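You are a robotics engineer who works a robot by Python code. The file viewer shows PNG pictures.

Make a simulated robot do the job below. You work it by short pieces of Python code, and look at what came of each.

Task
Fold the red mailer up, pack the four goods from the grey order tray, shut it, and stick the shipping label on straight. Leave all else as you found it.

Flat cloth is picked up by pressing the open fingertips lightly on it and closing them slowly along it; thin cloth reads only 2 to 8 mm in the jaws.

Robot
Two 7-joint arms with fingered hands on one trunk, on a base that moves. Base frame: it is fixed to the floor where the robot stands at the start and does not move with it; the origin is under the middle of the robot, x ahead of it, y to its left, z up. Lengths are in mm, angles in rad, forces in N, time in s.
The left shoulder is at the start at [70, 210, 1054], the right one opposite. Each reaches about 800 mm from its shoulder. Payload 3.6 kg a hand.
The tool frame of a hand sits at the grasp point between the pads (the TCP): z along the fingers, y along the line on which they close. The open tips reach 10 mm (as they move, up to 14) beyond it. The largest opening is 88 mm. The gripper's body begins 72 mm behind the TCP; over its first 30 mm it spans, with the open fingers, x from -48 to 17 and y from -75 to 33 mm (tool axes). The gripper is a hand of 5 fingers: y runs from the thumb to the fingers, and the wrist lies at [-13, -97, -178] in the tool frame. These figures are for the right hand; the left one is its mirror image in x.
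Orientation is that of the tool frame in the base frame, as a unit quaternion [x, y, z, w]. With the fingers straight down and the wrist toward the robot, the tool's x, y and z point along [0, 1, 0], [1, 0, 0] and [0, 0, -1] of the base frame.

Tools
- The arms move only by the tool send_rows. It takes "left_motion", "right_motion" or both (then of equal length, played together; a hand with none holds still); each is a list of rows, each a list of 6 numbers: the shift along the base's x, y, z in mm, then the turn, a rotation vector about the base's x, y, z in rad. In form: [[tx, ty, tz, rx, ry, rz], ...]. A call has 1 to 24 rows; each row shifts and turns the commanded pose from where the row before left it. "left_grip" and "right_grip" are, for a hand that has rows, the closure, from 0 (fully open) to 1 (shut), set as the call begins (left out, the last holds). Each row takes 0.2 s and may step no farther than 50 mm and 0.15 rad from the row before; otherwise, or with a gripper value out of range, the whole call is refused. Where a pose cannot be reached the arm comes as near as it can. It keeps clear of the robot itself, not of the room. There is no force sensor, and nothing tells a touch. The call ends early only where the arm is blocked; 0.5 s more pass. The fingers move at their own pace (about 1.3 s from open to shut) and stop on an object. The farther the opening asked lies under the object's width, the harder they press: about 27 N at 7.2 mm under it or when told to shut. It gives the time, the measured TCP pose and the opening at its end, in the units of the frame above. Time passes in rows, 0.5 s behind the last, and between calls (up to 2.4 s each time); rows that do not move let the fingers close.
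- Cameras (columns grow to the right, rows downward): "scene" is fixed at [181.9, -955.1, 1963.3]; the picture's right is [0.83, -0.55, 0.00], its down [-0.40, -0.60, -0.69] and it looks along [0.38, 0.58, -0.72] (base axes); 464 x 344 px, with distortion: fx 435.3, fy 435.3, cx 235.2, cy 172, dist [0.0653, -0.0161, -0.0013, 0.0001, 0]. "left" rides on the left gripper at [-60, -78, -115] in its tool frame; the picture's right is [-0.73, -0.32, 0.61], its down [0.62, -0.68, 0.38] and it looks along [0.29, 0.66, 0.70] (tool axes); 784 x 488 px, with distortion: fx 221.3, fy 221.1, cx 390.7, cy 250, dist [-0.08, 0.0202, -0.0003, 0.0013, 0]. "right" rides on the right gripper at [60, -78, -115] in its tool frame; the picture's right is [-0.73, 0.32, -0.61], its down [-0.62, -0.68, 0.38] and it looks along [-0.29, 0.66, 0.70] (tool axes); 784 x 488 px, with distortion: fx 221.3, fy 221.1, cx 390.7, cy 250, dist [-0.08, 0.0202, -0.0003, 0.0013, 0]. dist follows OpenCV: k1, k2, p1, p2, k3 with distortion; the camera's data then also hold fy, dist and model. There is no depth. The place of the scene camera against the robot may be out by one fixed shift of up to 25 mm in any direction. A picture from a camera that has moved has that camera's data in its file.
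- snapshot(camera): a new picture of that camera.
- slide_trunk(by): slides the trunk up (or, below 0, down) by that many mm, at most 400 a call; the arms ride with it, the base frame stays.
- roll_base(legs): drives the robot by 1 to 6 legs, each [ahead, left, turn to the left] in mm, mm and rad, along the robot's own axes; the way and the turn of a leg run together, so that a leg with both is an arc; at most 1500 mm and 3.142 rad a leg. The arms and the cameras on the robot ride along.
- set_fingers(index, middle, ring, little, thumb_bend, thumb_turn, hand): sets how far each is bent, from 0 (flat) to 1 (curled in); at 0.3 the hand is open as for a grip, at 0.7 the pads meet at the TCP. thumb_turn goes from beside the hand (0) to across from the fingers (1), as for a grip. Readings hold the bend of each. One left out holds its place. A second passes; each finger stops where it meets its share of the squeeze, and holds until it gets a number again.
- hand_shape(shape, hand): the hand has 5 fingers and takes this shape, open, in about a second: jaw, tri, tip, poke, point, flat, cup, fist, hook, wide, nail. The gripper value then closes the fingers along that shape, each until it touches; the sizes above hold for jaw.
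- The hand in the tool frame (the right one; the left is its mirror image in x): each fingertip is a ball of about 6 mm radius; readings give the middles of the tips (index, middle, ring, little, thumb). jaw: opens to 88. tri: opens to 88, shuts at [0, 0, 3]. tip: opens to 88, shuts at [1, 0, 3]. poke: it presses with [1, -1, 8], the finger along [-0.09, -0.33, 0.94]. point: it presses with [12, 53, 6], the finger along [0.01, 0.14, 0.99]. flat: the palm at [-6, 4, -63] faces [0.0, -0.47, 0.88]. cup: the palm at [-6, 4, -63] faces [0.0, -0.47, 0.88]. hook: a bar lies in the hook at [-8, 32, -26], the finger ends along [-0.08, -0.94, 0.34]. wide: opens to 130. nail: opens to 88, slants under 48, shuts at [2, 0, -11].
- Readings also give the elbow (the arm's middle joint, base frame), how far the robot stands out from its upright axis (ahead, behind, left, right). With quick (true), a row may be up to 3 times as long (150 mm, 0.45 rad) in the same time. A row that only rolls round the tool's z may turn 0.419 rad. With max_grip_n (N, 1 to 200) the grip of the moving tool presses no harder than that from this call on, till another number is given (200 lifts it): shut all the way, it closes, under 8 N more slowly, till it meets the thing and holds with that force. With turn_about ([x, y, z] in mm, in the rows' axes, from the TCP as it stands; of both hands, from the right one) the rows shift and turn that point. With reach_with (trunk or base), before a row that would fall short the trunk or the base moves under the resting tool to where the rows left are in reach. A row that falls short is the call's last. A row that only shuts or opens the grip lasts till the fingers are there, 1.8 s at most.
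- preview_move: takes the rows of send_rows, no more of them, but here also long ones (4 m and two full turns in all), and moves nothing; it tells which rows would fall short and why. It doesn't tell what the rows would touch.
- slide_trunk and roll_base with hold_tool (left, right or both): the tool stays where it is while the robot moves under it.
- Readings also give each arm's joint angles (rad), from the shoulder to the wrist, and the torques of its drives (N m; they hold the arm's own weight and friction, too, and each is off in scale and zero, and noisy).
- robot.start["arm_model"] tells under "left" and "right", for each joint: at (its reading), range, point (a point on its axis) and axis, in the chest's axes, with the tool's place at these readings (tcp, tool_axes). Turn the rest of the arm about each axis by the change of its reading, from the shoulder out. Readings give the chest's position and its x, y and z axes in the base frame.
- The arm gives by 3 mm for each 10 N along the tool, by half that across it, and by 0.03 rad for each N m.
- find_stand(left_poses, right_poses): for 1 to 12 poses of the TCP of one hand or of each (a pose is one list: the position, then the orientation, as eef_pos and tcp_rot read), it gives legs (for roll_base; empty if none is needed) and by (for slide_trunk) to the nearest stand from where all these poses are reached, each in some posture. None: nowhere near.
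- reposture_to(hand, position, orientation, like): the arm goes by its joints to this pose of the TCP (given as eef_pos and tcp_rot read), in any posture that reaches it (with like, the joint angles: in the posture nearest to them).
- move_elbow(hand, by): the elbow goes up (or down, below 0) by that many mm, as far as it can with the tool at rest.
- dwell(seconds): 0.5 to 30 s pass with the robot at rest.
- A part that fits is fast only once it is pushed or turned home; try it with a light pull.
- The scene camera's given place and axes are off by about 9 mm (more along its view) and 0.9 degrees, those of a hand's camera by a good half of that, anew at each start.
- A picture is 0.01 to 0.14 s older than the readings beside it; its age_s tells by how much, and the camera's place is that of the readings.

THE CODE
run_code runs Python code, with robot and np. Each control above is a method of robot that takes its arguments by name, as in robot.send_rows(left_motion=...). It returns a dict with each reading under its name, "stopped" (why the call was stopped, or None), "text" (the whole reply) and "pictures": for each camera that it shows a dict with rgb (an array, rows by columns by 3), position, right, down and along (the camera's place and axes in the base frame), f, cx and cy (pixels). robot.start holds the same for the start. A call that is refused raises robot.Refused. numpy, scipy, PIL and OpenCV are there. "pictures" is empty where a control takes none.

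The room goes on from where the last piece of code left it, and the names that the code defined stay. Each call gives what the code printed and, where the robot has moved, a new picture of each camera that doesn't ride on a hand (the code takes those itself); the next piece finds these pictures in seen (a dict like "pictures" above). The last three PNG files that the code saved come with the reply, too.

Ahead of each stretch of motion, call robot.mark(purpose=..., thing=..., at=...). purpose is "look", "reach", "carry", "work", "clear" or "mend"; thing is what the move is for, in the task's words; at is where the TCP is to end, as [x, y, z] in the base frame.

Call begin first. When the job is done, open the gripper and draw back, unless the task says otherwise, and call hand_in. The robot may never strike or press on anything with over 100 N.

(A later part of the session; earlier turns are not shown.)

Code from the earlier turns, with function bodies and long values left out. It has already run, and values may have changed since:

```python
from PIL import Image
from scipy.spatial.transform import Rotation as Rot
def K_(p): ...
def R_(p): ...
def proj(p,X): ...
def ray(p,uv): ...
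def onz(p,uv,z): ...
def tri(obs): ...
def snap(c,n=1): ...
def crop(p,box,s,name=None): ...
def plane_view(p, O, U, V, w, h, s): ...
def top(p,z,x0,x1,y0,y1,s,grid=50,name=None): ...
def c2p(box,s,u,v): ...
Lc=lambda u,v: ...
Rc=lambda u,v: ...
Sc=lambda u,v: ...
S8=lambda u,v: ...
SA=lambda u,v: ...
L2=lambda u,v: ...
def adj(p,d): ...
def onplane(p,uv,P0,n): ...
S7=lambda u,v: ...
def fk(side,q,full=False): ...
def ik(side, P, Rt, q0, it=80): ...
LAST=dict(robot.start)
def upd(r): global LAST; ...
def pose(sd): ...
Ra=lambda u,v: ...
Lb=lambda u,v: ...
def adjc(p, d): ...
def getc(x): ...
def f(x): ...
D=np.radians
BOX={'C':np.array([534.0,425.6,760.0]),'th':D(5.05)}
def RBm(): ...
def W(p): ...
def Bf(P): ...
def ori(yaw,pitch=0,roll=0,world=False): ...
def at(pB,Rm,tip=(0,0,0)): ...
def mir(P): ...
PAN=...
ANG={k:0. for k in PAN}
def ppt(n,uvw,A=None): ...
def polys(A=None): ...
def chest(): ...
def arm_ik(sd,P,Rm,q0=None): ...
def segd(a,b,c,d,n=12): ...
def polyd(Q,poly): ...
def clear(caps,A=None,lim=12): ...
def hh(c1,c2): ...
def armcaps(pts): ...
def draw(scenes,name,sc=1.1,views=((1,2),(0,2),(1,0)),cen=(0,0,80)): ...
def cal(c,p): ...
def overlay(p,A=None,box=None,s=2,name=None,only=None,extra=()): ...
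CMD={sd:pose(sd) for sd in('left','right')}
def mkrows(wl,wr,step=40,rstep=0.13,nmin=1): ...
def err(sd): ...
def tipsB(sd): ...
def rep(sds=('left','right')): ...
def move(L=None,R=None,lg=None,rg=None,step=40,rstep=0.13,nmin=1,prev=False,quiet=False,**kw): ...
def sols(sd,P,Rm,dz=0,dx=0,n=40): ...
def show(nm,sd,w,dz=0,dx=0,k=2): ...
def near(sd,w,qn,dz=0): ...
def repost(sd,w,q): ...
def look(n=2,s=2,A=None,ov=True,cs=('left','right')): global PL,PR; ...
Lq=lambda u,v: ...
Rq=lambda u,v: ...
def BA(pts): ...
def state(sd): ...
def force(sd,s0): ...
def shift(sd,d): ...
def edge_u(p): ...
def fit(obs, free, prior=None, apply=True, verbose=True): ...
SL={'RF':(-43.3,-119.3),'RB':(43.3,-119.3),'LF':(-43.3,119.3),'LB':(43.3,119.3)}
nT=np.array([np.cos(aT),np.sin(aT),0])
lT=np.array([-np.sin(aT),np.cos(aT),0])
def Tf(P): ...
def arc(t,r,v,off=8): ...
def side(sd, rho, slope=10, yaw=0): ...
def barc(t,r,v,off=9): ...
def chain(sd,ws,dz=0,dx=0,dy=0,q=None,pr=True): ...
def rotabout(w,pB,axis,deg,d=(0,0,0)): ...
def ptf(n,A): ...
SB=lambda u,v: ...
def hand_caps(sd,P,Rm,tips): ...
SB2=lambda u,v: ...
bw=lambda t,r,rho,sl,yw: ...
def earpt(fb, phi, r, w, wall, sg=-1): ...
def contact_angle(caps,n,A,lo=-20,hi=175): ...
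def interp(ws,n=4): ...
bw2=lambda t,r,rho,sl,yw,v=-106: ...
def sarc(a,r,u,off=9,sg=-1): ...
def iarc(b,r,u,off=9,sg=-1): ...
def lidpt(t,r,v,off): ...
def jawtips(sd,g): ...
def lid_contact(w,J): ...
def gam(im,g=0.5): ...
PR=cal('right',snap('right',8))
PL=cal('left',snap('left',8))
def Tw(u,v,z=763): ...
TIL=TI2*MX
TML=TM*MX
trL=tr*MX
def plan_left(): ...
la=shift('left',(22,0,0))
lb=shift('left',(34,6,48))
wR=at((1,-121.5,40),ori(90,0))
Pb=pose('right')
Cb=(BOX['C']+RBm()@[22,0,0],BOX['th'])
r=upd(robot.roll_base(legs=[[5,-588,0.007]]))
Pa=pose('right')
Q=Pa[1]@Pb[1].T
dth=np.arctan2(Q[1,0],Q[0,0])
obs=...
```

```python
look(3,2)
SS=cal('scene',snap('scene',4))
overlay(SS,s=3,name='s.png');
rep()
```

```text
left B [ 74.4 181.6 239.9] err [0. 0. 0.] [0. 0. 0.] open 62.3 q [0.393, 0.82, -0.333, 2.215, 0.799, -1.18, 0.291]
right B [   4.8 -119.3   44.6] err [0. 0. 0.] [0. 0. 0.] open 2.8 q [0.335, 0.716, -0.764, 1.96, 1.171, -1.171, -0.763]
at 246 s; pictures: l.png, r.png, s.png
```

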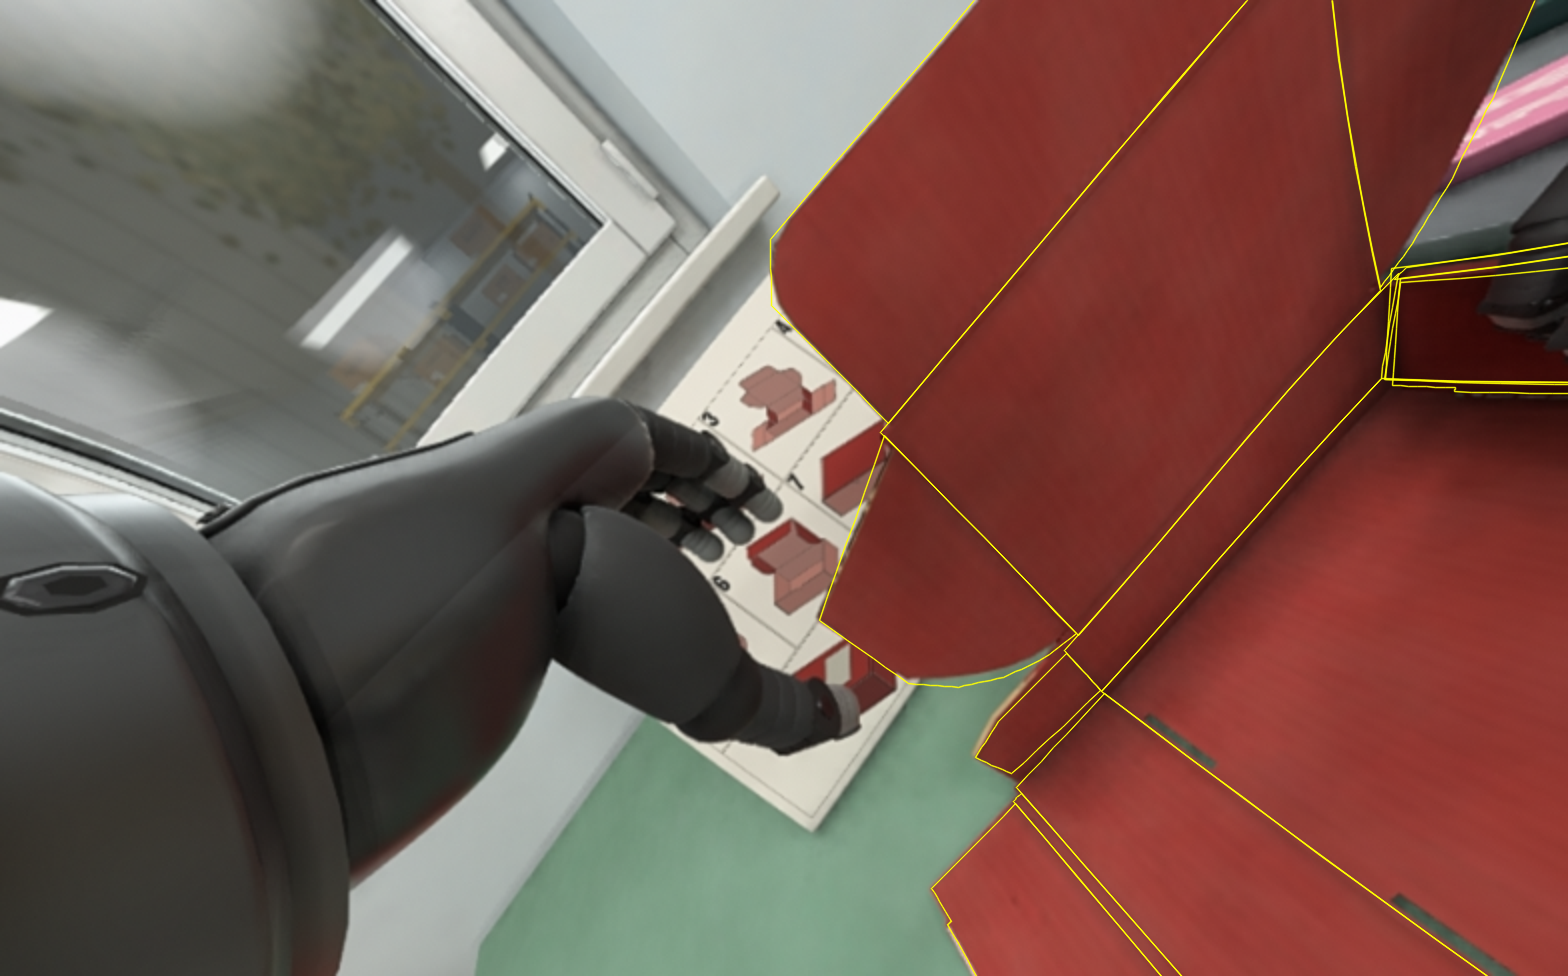

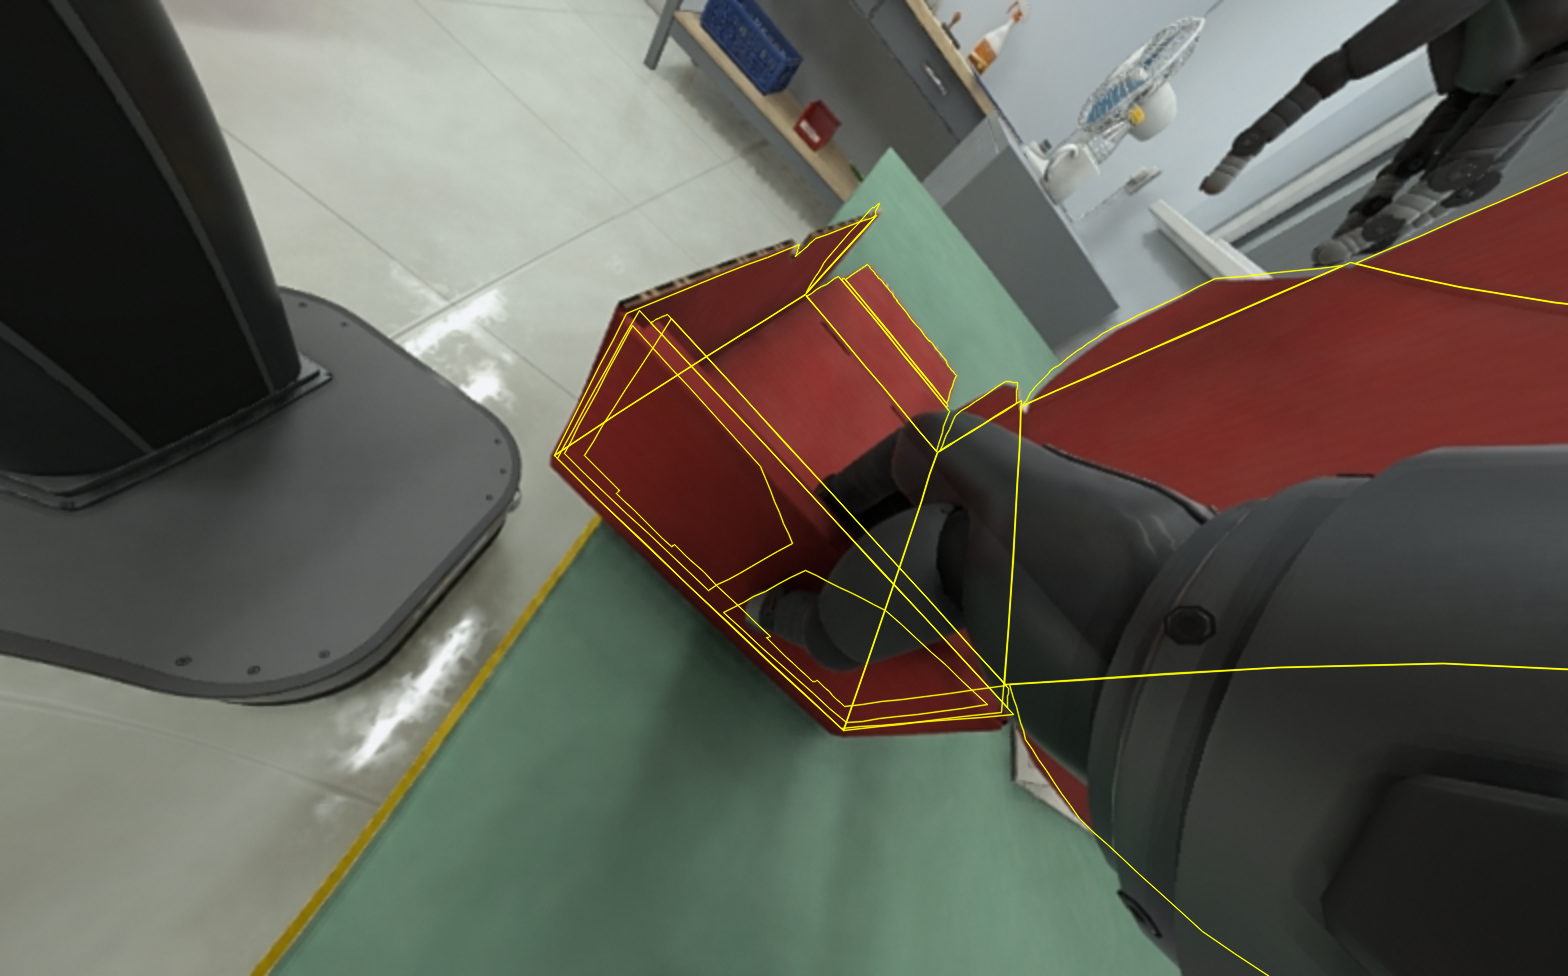

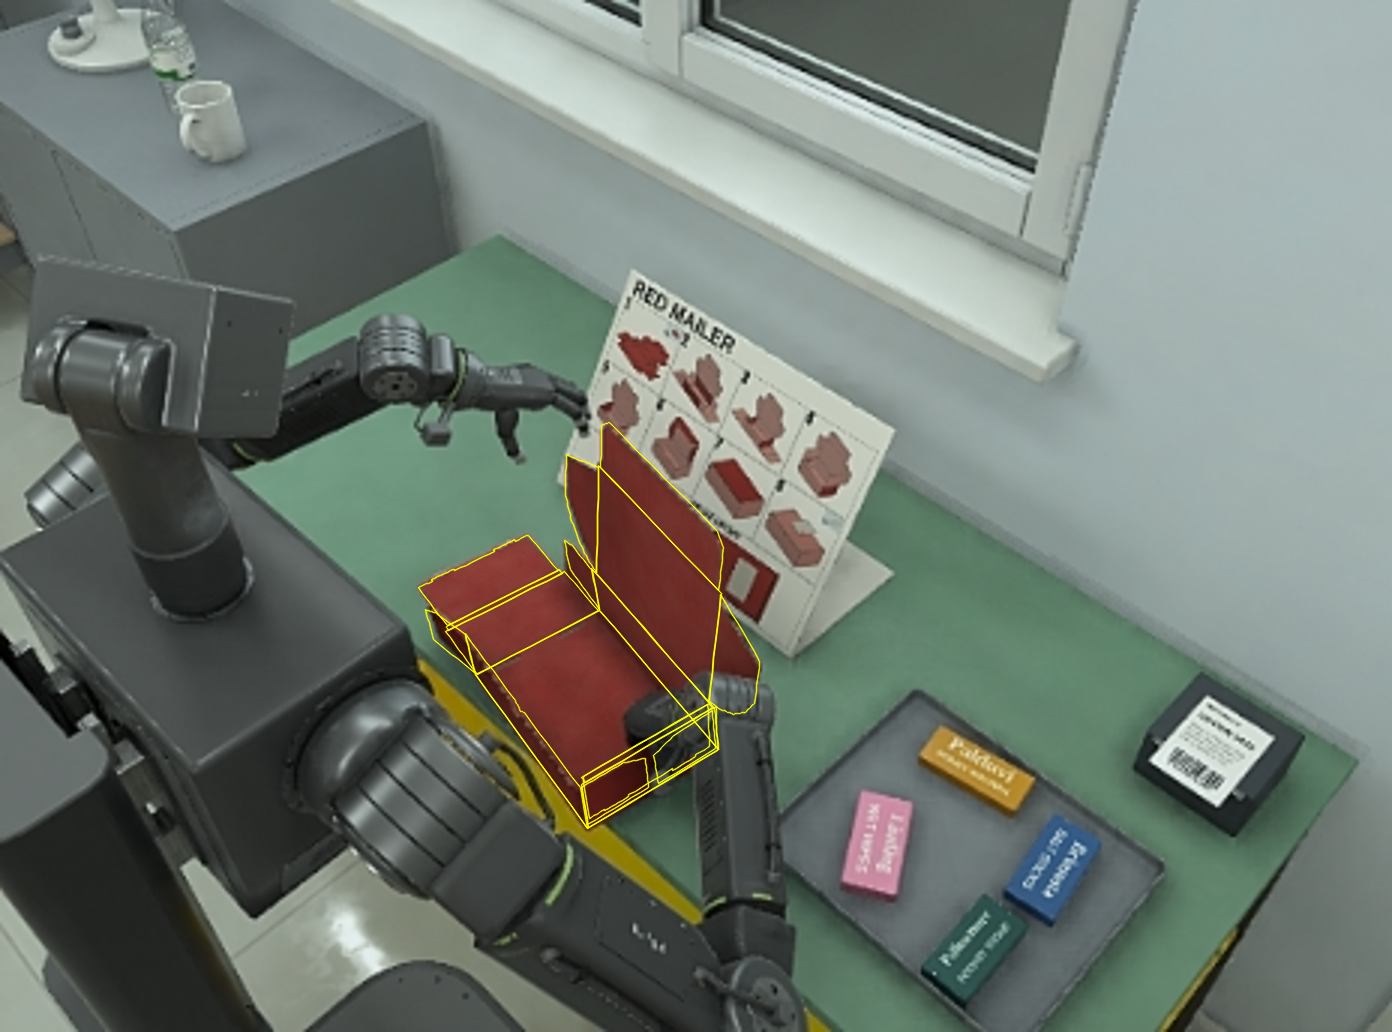

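```python
print(tipsB('left'),tipsB('right')); print(TML,TIL,trL)
C0=BOX['C'].copy(); th0=BOX['th']; R0w=CMD['right']
def boxmove(C1,th1,dz=0):
    Q=Rot.from_rotvec([0,0,th1-th0]).as_matrix()
    return (C1+Q@(R0w[0]-C0)+[0,0,dz],Q@R0w[1])
for tv,tu,th in [(-860,70,19),(-860,66,17),(-850,70,19),(-860,62,15)]:
    print(tv,tu,th)
    wR=boxmove(Tw(tu,tv),D(th),-3)
    chain('right',interp([R0w,wR],3))
```

```text
[[107.5 166.3 247.9]
 [111.7 180.3 247.2]
 [115.2 193.8 250.9]
 [116.2 206.9 261.9]
 [ 41.1 191.3 226.5]] [[  -0.2 -112.8   40.3]
 [  13.5 -112.6   42.2]
 [  26.9 -111.2   45.5]
 [  39.8 -111.2   54.9]
 [   6.4 -128.7   42.9]]
[ 8.9 41.5  3.4] [-6.  40.5  4. ] [[ -8.6  38.    4.4]
 [  9.7  41.2   2.5]
 [ 22.6  44.    0.2]
 [ 37.4  47.3 -15.9]
 [-88.8 -39.1 -74.9]]
-860 70 19
[ 0.38  0.72 -0.77  1.89  1.27 -1.21 -0.91] err 0.0 0.0 mg 0.2 elb [ -127. -1244.] 986.0 wr [   91. -1049.] 985.0
[ 0.43  0.72 -0.78  1.82  1.35 -1.26 -1.06] err 0.0 0.0 mg 0.15 elb [ -118. -1244.] 991.0 wr [  109. -1059.] 984.0
[ 0.47  0.72 -0.79  1.75  1.42 -1.32 -1.19] err 0.0 0.0 mg 0.09 elb [ -108. -1242.] 996.0 wr [  126. -1068.] 983.0
-860 66 17
[ 0.37  0.73 -0.77  1.91  1.26 -1.2  -0.9 ] err 0.0 0.0 mg 0.21 elb [ -130. -1245.] 986.0 wr [   87. -1049.] 985.0
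[ 0.4   0.74 -0.77  1.85  1.34 -1.25 -1.03] err 0.0 0.0 mg 0.17 elb [ -123. -1247.] 991.0 wr [  101. -1060.] 984.0
[ 0.44  0.74 -0.78  1.8   1.4  -1.3  -1.15] err 0.0 0.0 mg 0.12 elb [ -117. -1248.] 996.0 wr [  115. -1070.] 983.0
-850 70 19
[ 0.38  0.71 -0.78  1.89  1.26 -1.21 -0.91] err 0.0 0.0 mg 0.2 elb [ -126. -1242.] 985.0 wr [   91. -1046.] 985.0
[ 0.43  0.71 -0.79  1.82  1.34 -1.26 -1.04] err 0.0 0.0 mg 0.15 elb [ -116. -1240.] 989.0 wr [  109. -1052.] 984.0
[ 0.48  0.7  -0.8   1.75  1.4  -1.32 -1.17] err 0.0 0.0 mg 0.09 elb [ -105. -1237.] 993.0 wr [  126. -1058.] 983.0
-860 62 15
[ 0.36  0.73 -0.77  1.92  1.25 -1.2  -0.88] err 0.0 0.0 mg 0.22 elb [ -133. -1247.] 986.0 wr [   84. -1050.] 985.0
[ 0.38  0.75 -0.77  1.88  1.32 -1.23 -0.99] err 0.0 0.0 mg 0.18 elb [ -129. -1251.] 992.0 wr [   94. -1061.] 984.0
[ 0.4   0.76 -0.77  1.84  1.38 -1.27 -1.11] err 0.0 0.0 mg 0.15 elb [ -125. -1254.] 996.0 wr [  103. -1071.] 983.0
at 246 s; pictures: none, as the robot has not moved
```

```python
C1=Tw(69,-860); th1=D(18.5)
wR=boxmove(C1,th1,-3.5)
L0w=CMD['left']
La=(L0w[0]+RBm()@np.array([0,65,-5.]),ori(-35,22))
sv=(BOX['C'].copy(),BOX['th'],dict(ANG))
BOX['C']=C1.copy(); BOX['th']=th1; ANG.update(roll=0,pitch=0,lift=0)
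E,M,F,O,Lf,V=plan_left()
Lb=at((110,262,130),side('left',120,22,10),TML)
Lc=at((108,235,50),side('left',86,10,3),TML)
out=chain('left',interp([L0w,La,Lb,Lc],3)+E)
for w in interp([La,Lb,Lc,E[0]],3): print(Bf(w[0]).round(),Tf(w[0]),clear(hand_caps('left',*w,trL),lim=20), 'maxTu',round(max(Tf(np.array([a,b]))[:,0].max()+r for n,a,b,r in hand_caps('left',*w,trL))))
for a,b in zip([L0w,La,Lb],[La,Lb,Lc]): print(np.degrees(np.linalg.norm(Rot.from_matrix(b[1]@a[1].T).as_rotvec())),np.linalg.norm(b[0]-a[0]))
print(np.degrees(np.linalg.norm(Rot.from_matrix(Lc[1]@L0w[1].T).as_rotvec())))
BOX['C'],BOX['th']=sv[0].copy(),sv[1]; ANG.update(sv[2])
```

```text
[ 0.35  0.91 -0.28  2.14  1.01 -1.03  0.09] err 0.1 0.0 mg 0.38 elb [-155. -400.] 1030.0 wr [  75. -544.] 1139.0
[ 0.33  0.97 -0.25  2.04  1.25 -0.94 -0.16] err 0.0 0.0 mg 0.47 elb [-164. -387.] 1044.0 wr [  87. -508.] 1133.0
[ 0.32  1.01 -0.22  1.93  1.5  -0.92 -0.45] err 0.1 0.0 mg 0.5 elb [-168. -380.] 1052.0 wr [ 100. -474.] 1127.0
[ 0.22  1.01 -0.18  1.82  1.75 -0.98 -0.47] err 0.1 0.0 mg 0.43 elb [-183. -380.] 1046.0 wr [ 100. -440.] 1087.0
[ 0.15  0.98 -0.17  1.67  1.96 -1.09 -0.49] err 0.1 0.0 mg 0.32 elb [-194. -385.] 1034.0 wr [  98. -410.] 1036.0
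[ 0.11  0.92 -0.19  1.49  2.13 -1.23 -0.49] err 0.1 0.0 mg 0.18 elb [-200. -395.] 1019.0 wr [  90. -383.] 975.0
[ 0.18  0.85 -0.27  1.34  2.16 -1.31 -0.42] err 0.0 0.0 mg 0.1 elb [-183. -411.] 1004.0 wr [ 100. -384.] 934.0
[ 0.25  0.77 -0.34  1.16  2.2  -1.4  -0.36] err 0.0 0.0 mg 0.02 elb [-165. -430.] 990.0 wr [ 108. -387.] 892.0
[ 0.39  0.76 -0.64  0.94  2.43 -1.41 -0.39] err 0.0 0.0 mg 0.0 elb [-138. -436.] 996.0 wr [ 112. -393.] 849.0
[ 0.35  0.72 -0.66  1.09  2.4  -1.25 -0.34] err 0.0 0.0 mg 0.16 elb [-143. -447.] 984.0 wr [ 113. -452.] 843.0
[ 0.18  0.8  -0.61  1.31  2.44 -1.13 -0.36] err 0.1 0.0 mg 0.29 elb [-185. -427.] 986.0 wr [  68. -459.] 843.0
[ 0.02  0.84 -0.57  1.5   2.46 -0.94 -0.39] err 0.1 0.0 mg 0.4 elb [-219. -420.] 987.0 wr [  28. -483.] 843.0
[-0.12  0.81 -0.53  1.66  2.46 -0.7  -0.43] err 0.1 0.0 mg 0.41 elb [-248. -425.] 981.0 wr [  -9. -522.] 843.0
[-0.17  0.74 -0.54  1.76  2.43 -0.48 -0.44] err 0.1 0.0 mg 0.44 elb [-263. -441.] 967.0 wr [ -29. -565.] 843.0
[-0.17  0.69 -0.56  1.78  2.4  -0.35 -0.43] err 0.0 0.0 mg 0.46 elb [-265. -455.] 956.0 wr [ -33. -592.] 843.0
[-0.17  0.64 -0.57  1.79  2.38 -0.26 -0.43] err 0.0 0.0 mg 0.48 elb [-265. -467.] 948.0 wr [ -33. -611.] 843.0
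[131. 261. 201.] [[ 170.6 -585.6]] {} maxTu 236
[103. 273. 167.] [[ 140.9 -577.3]] {} maxTu 210
[ 74. 285. 133.] [[ 111.1 -568.9]] {} maxTu 183
[ 75. 276. 111.] [[ 112.8 -577.4]] {} maxTu 184
[ 76. 267.  88.] [[ 114.5 -586. ]] {} maxTu 183
[ 76. 259.  66.] [[ 116.2 -594.5]] {('t3', 'table'): 20} maxTu 181
[ 75. 239.  64.] [[ 116.8 -614.3]] {('t0', 'eBL'): 19, ('t3', 'table'): 18} maxTu 182
[ 73. 219.  62.] [[ 117.4 -634.2]] {('t0', 'eBL'): 12, ('t1', 'eBL'): 13, ('t2', 'eBL'): 15, ('palm', 'table'): 19, ('f3', 'table'): 18, ('t3', 'table'): 16} maxTu 183
[ 71. 199.  60.] [[ 118. -654.]] {('t0', 'eBL'): 11, ('t1', 'eBL'): 13, ('t2', 'eBL'): 14, ('palm', 'table'): 17, ('f3', 'table'): 16, ('t3', 'table'): 14} maxTu 183
19.430397845632587 65.19202405202648
53.815180212195884 137.67759780956334
34.81089102959643 72.24784016429894
87.29852105239719
at 246 s; pictures: none, as the robot has not moved
```

```python
robot.mark(purpose='carry',thing='red mailer',at=wR[0].round().tolist())
upd(robot.set_fingers(hand='left',index=.38,middle=.38,ring=.36,little=.3,thumb_bend=0,thumb_turn=0))
BOX['C']=C1.copy(); BOX['th']=th1
Lb=at((110,250,135),side('left',122,24,8),TML)
Lb2=at((112,228,92),side('left',100,16,2),TML)
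BOX['C'],BOX['th']=sv[0].copy(),sv[1]
wRm=boxmove((C0+C1)/2,(th0+th1)/2,0); wRn=boxmove(C1,th1,0)
wR0=boxmove(C0*0.85+C1*0.15,th0,0)
move(L=[La,Lb,Lb2],R=[wR0,wRm,wRn],step=35,rstep=0.12)
BOX['C']=C1.copy(); BOX['th']=th1
look(3,2)
SS=cal('scene',snap('scene',4)); overlay(SS,s=3,name='s.png'); print(LAST['left_fingertips'])
```

```text
left B [ -3.5 225.3 103.2] err [ 0.4 -0.3  0.4] [-0.2  0.1 -0.1] open 125.8 q [0.333, 0.85, -0.522, 1.222, 2.295, -1.319, -0.401]
right B [  33.6 -154.3   44.5] err [ 0.4 -2.6 -0.1] [ 0.   0.4 -0.1] open 2.2 q [0.559, 0.794, -0.934, 1.773, 1.491, -1.223, -1.162]
[[-5.2, 41.4, 3.1], [9.3, 41.3, 3.3], [22.6, 44.6, 0.2], [37.4, 48.2, -16.1], [-89.6, -38.6, -75.3]]
at 251 s; pictures: scene, l.png, r.png, s.png
```

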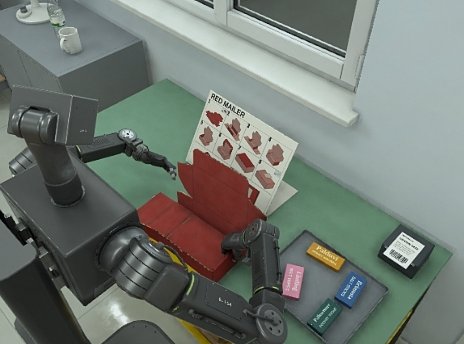

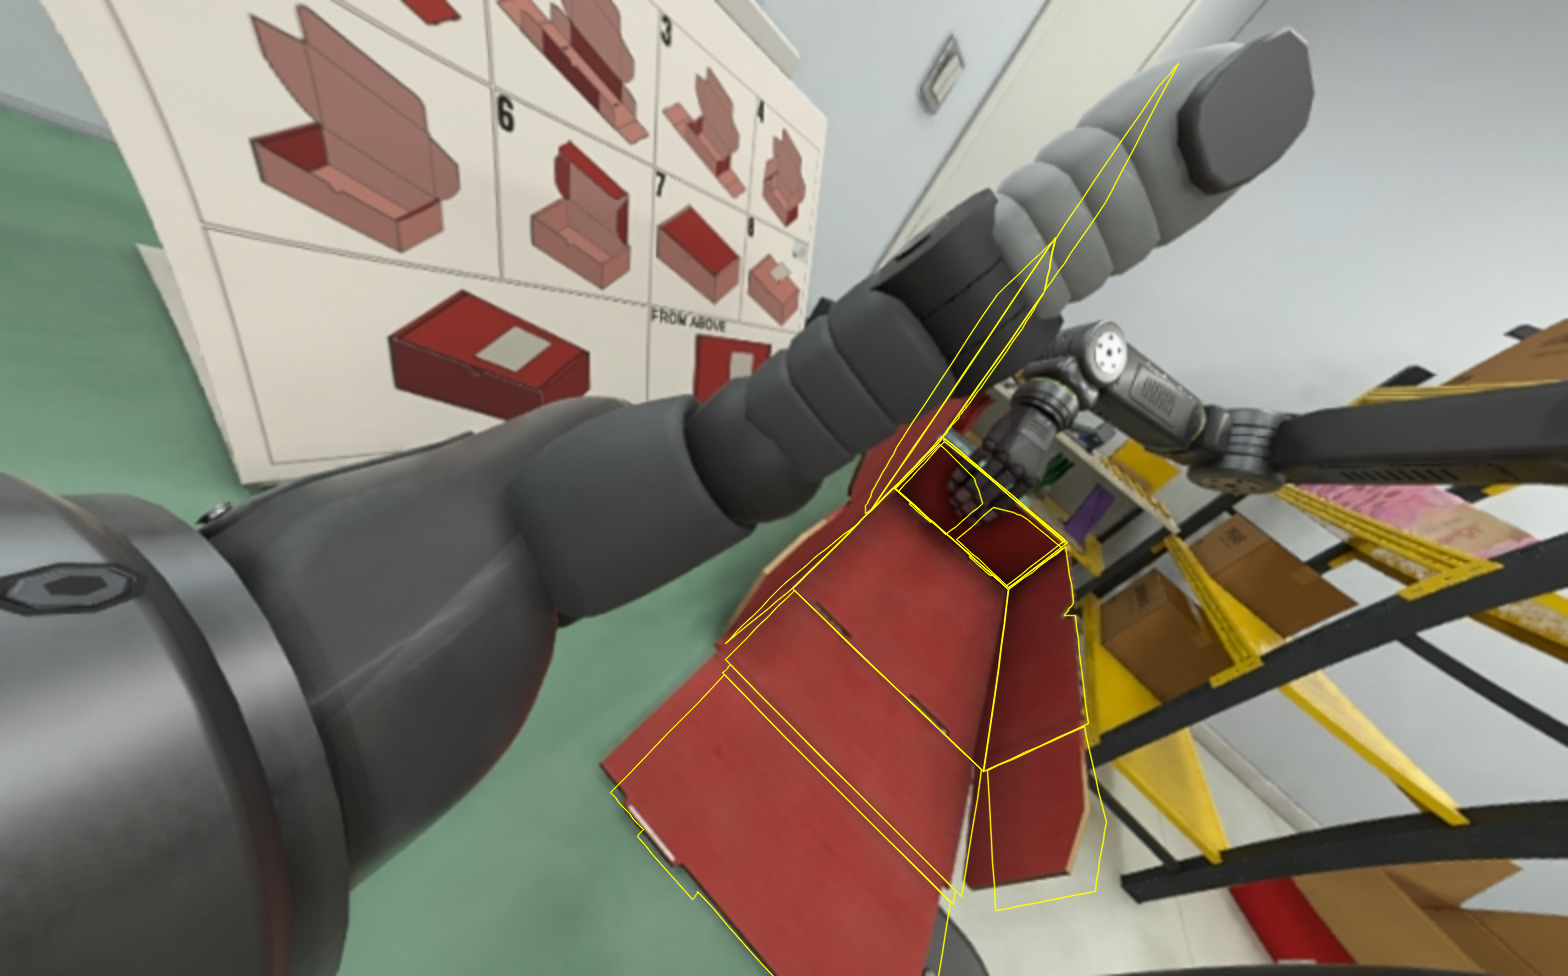

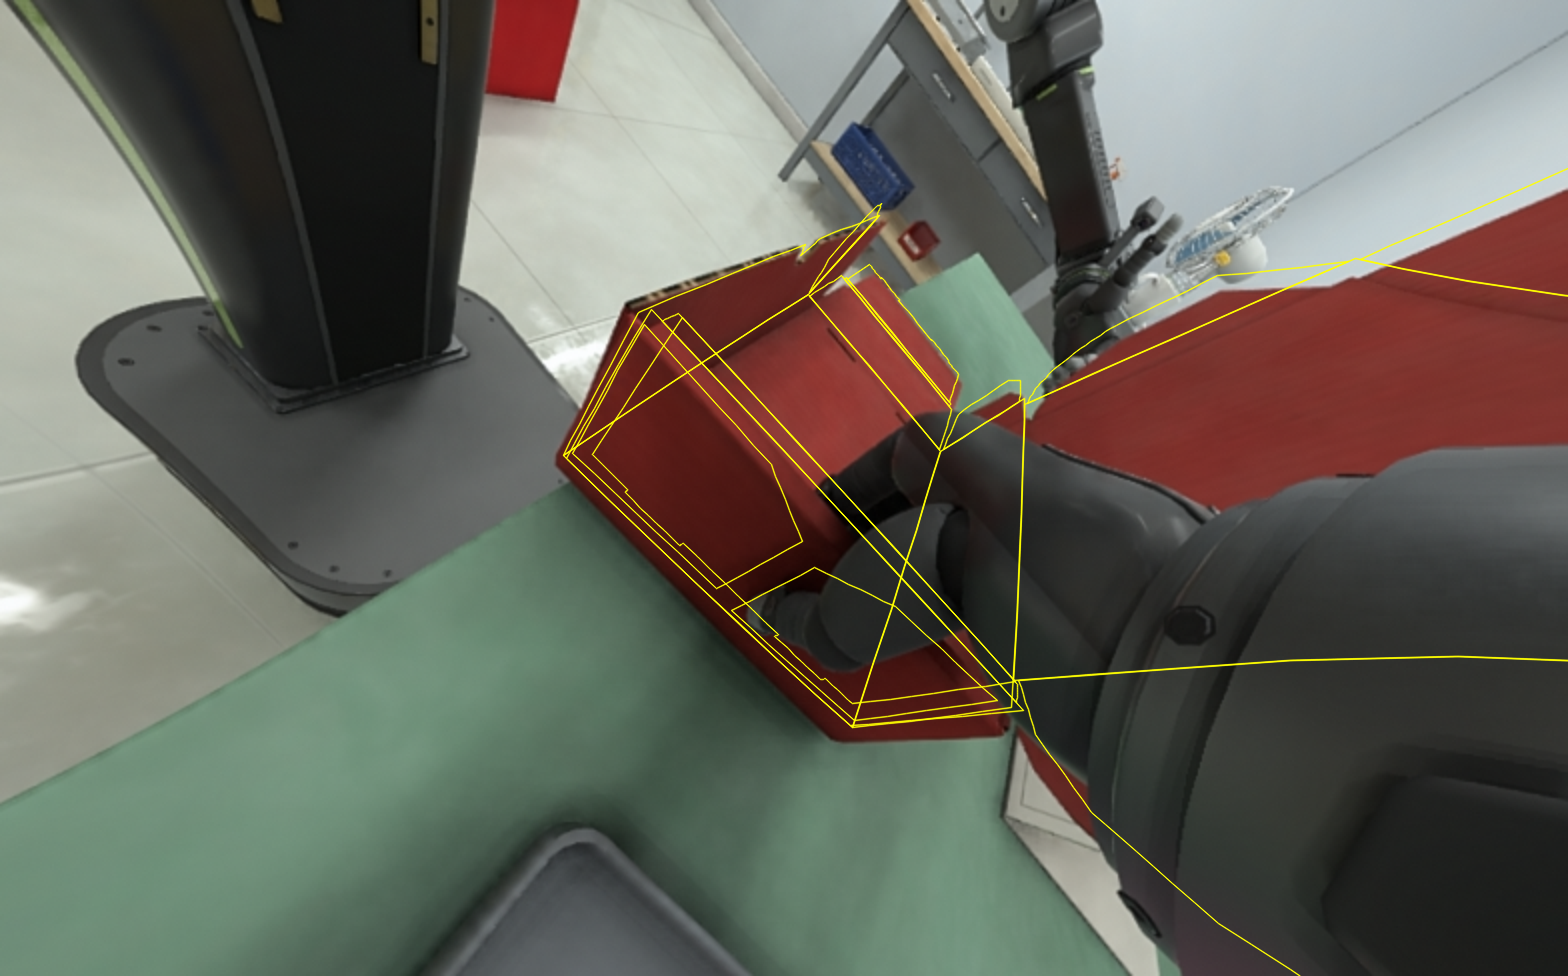

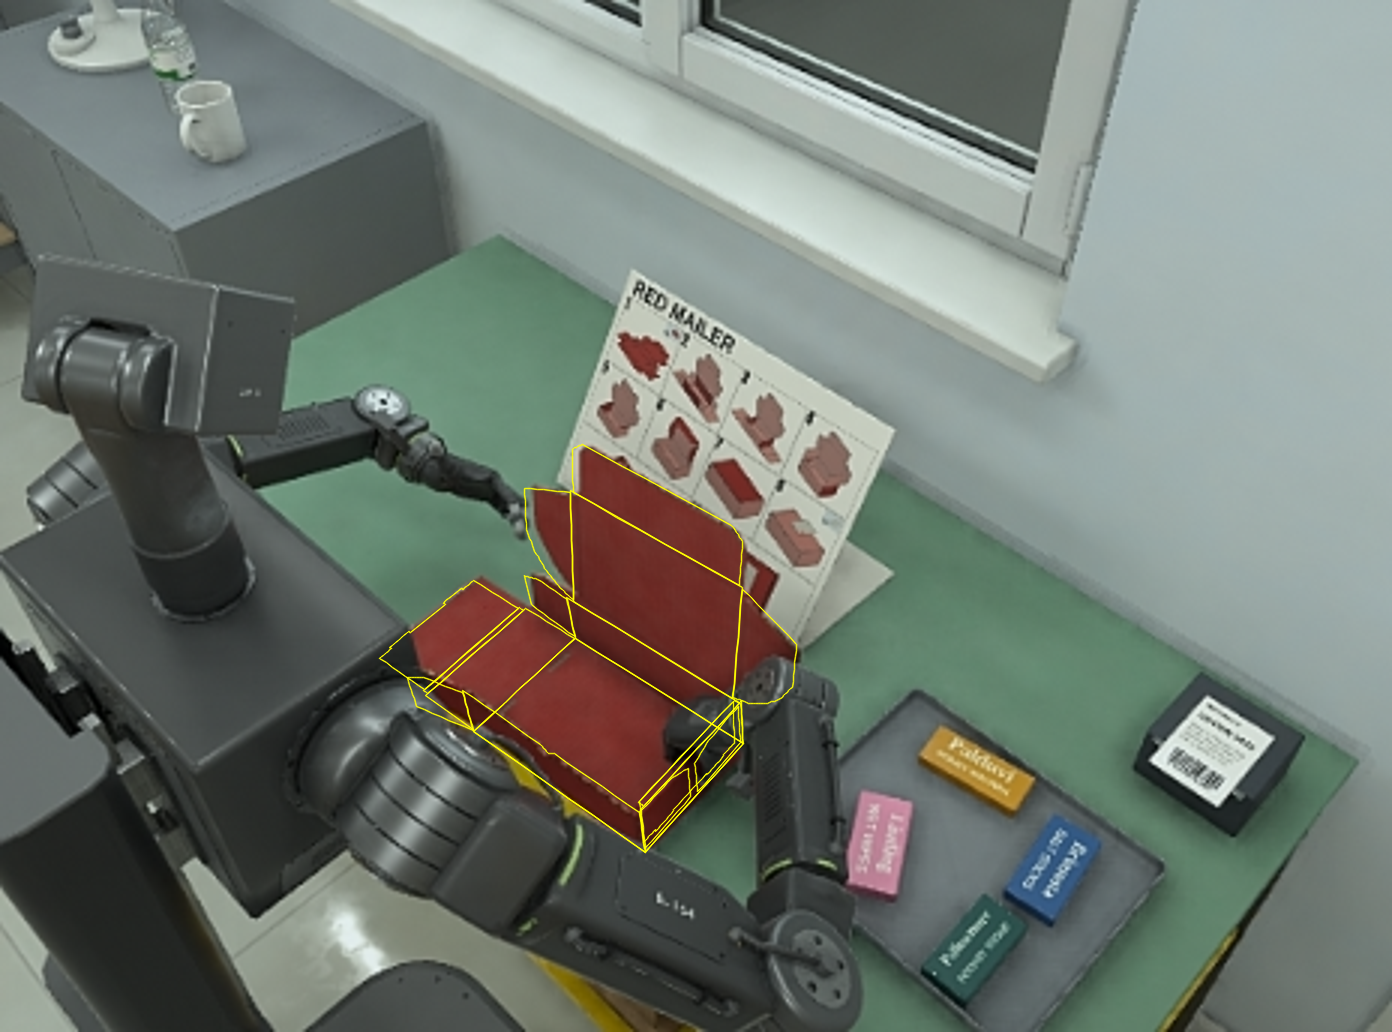

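```python
ANG.update(roll=0,pitch=0,lift=0)
robot.mark(purpose='clear',thing='red mailer',at=W((5,-119,104)).round().tolist())
w0=shift('right',(0,0,-3.5))
move(R=[w0,w0,w0,shift('right',(0,0,25)),at((2,-112,104),ori(88,4))],rg=0.6,max_grip_n=10)
print(LAST['right_fingertips'],LAST['right_opening'])
Hh=[at((-4,-70,108),ori(55,4)),at((-8,-25,75),ori(20,3),(0,0,9)),at((-8,-14,22),ori(12,3),(0,0,9))]
chain('right',interp([CMD['right']]+Hh,2))
for w in interp([CMD['right']]+Hh,3): print(Bf(w[0]).round(),clear(hand_caps('right',*w,jawtips('right',0.7)),lim=15))
look(2,2)
```

```text
right B [   2.1 -113.5  103.9] err [ 0.1 -1.5 -0.1] [ 0.1  0.1 -0. ] open 34.1 q [0.59, 0.904, -0.897, 1.957, 1.546, -1.127, -0.908]
[[5.6, 23.4, 3.2], [-9.5, 23.6, 4.4], [-22.9, 23.9, 0.4], [-36.0, 25.8, -9.9], [-0.5, -25.5, 2.8]] 34.1
[ 0.53  0.92 -0.91  2.1   1.27 -0.98 -0.47] err 0.0 0.0 mg 0.41 elb [ -117. -1287.] 1037.0 wr [   68. -1060.] 1040.0
[ 0.46  0.88 -0.91  2.23  0.89 -0.99  0.01] err 0.0 0.0 mg 0.28 elb [ -125. -1278.] 1020.0 wr [   32. -1032.] 1042.0
[ 0.35  0.74 -0.91  2.28  0.48 -1.15  0.41] err 0.0 0.0 mg 0.23 elb [ -137. -1246.] 982.0 wr [  -0. -992.] 1031.0
[ 0.26  0.55 -0.94  2.28  0.13 -1.37  0.68] err 0.0 0.0 mg 0.04 elb [ -150. -1198.] 944.0 wr [ -26. -944.] 1020.0
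[ 0.21  0.51 -0.96  2.21  0.02 -1.34  0.74] err 0.0 0.0 mg 0.08 elb [ -162. -1187.] 935.0 wr [ -30. -932.] 993.0
[ 0.17  0.47 -0.98  2.13 -0.08 -1.3   0.8 ] err 0.0 0.0 mg 0.11 elb [ -173. -1175.] 926.0 wr [ -34. -920.] 967.0
[ -0. -98. 105.] {('t4', 'spR'): 14, ('t4', 'inR'): 14}
[ -2. -84. 107.] {}
[ -4. -70. 108.] {}
[ -5. -55. 100.] {}
[ -7. -40.  92.] {}
[ -8. -25.  84.] {}
[ -8. -21.  66.] {}
[ -8. -18.  49.] {}
[ -8. -14.  31.] {}
at 252 s; pictures: scene, l.png, r.png
```

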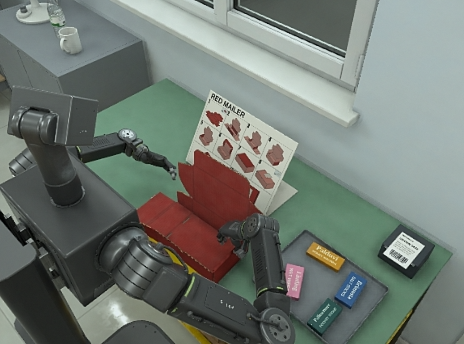

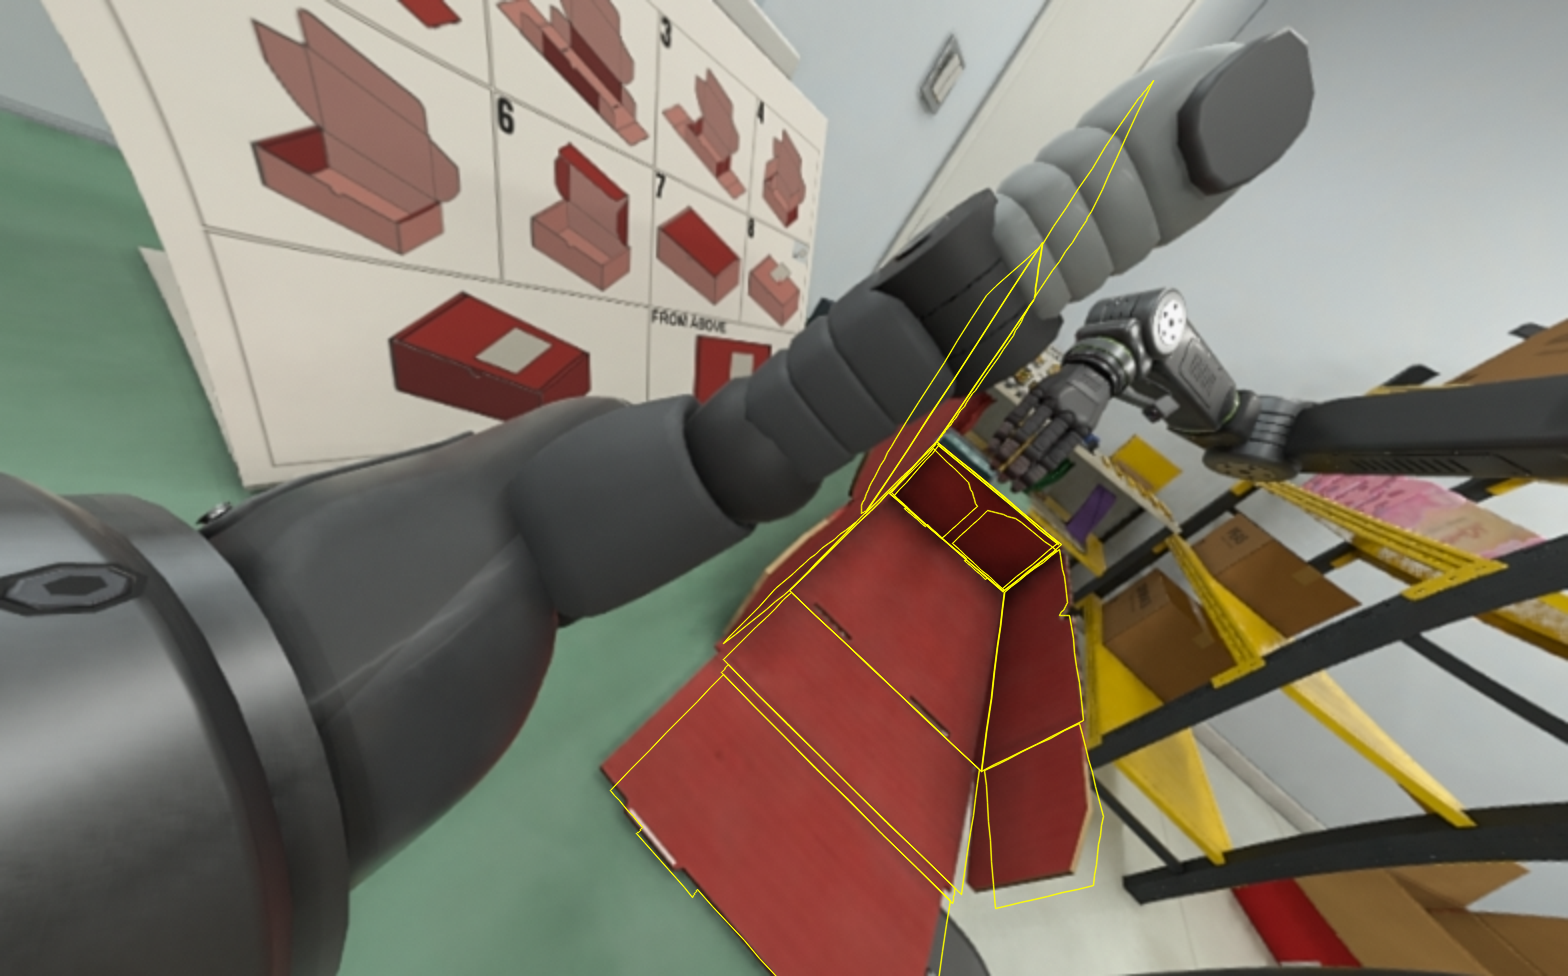

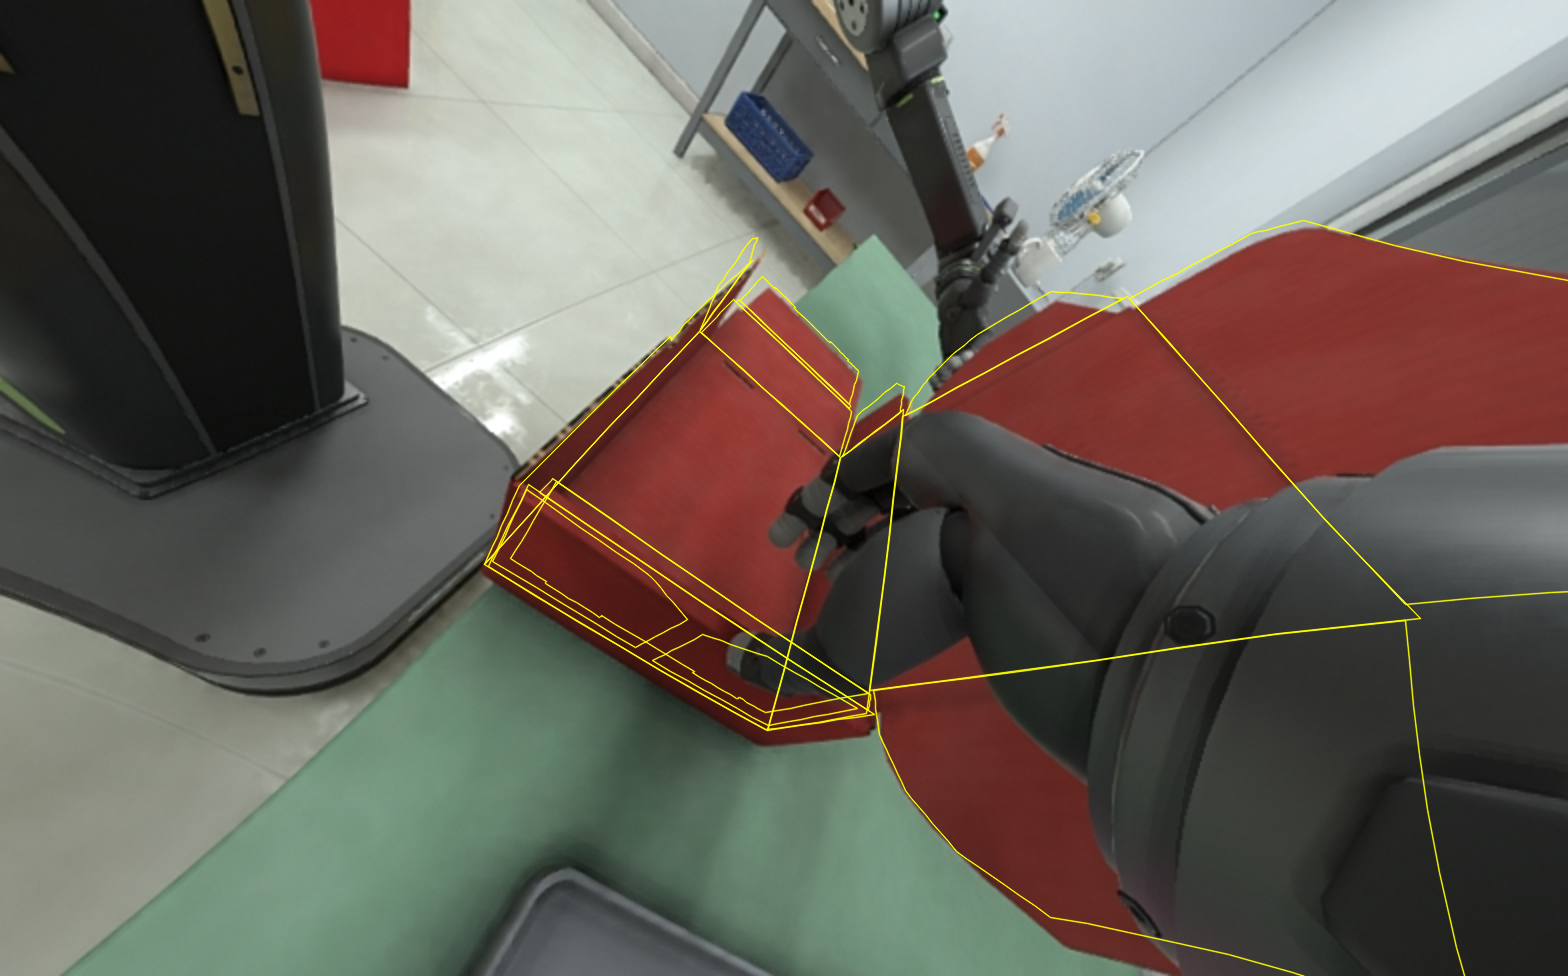

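```python
print({k:(v if not isinstance(v,np.ndarray) else v.tolist()) for k,v in PAN.items() if k in('inL','eFL','eBL','lid','duL','tuck','front')}); print(SL)
obs=[(PL,L2(832,619),'base',(43.3,119.3)),(PL,L2(929,714),'base',(-43.3,119.3)),(PR,L2(739,375),'base',(-43.3,119.3)),(PR,L2(764,745),'base',(85,-126,-3)),(PR,L2(483,574),'base',(-85,-126,-3))]
fit(obs,['x','y','th'])
overlay(PL,s=2,name='l.png'); overlay(PR,s=2,name='r.png'); print(Tf(BOX['C']))
```

```text
{'front': ('base', (-83.5, 0), (0, 1), [(-83.5, -124.5), (-83.5, 124.5), (-159, 124.5), (-159, 10), (-150, 0), (-159, -10), (-159, -124.5)]), 'lid': ('back', (160, 0), (0, -1), [(160, -114), (160, 114), (321, 114), (321, -114)]), 'tuck': ('lid', (321, 0), (0, -1), [(321, -110), (321, 110), (378, 110), (391, 96), (391, -96), (378, -110)]), 'eFL': ('front', (0, 122.5), (1, 0), [(-86, 124.5), (-87, 200), (-141, 200), (-154, 175), (-156, 124.5)]), 'eBL': ('back', (0, 122.5), (1, 0), [(86, 124.5), (87, 200), (141, 200), (154, 175), (156, 124.5)]), 'inL': ('spL', (0, 211), (1, 0), [(-76.5, 211), (76.5, 211), (76.5, 287), (58, 287), (58, 290), (28, 290), (28, 287), (-28, 287), (-28, 290), (-58, 290), (-58, 287), (-76.5, 287)]), 'duL': ('lid', (0, 114), (1, 0), [(162, 114), (168, 134), (182, 155), (202, 172), (228, 184), (288, 183), (319, 114)])}
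{'RF': (-43.3, -119.3), 'RB': (43.3, -119.3), 'LF': (-43.3, 119.3), 'LB': (43.3, 119.3)}
{'x': 539.0, 'y': -183.8, 'th': 17.8} res [0.2 1.5 1.1 1.4 1. ]
[[  73.9 -862.5]]
at 252 s; pictures: l.png, r.png
```

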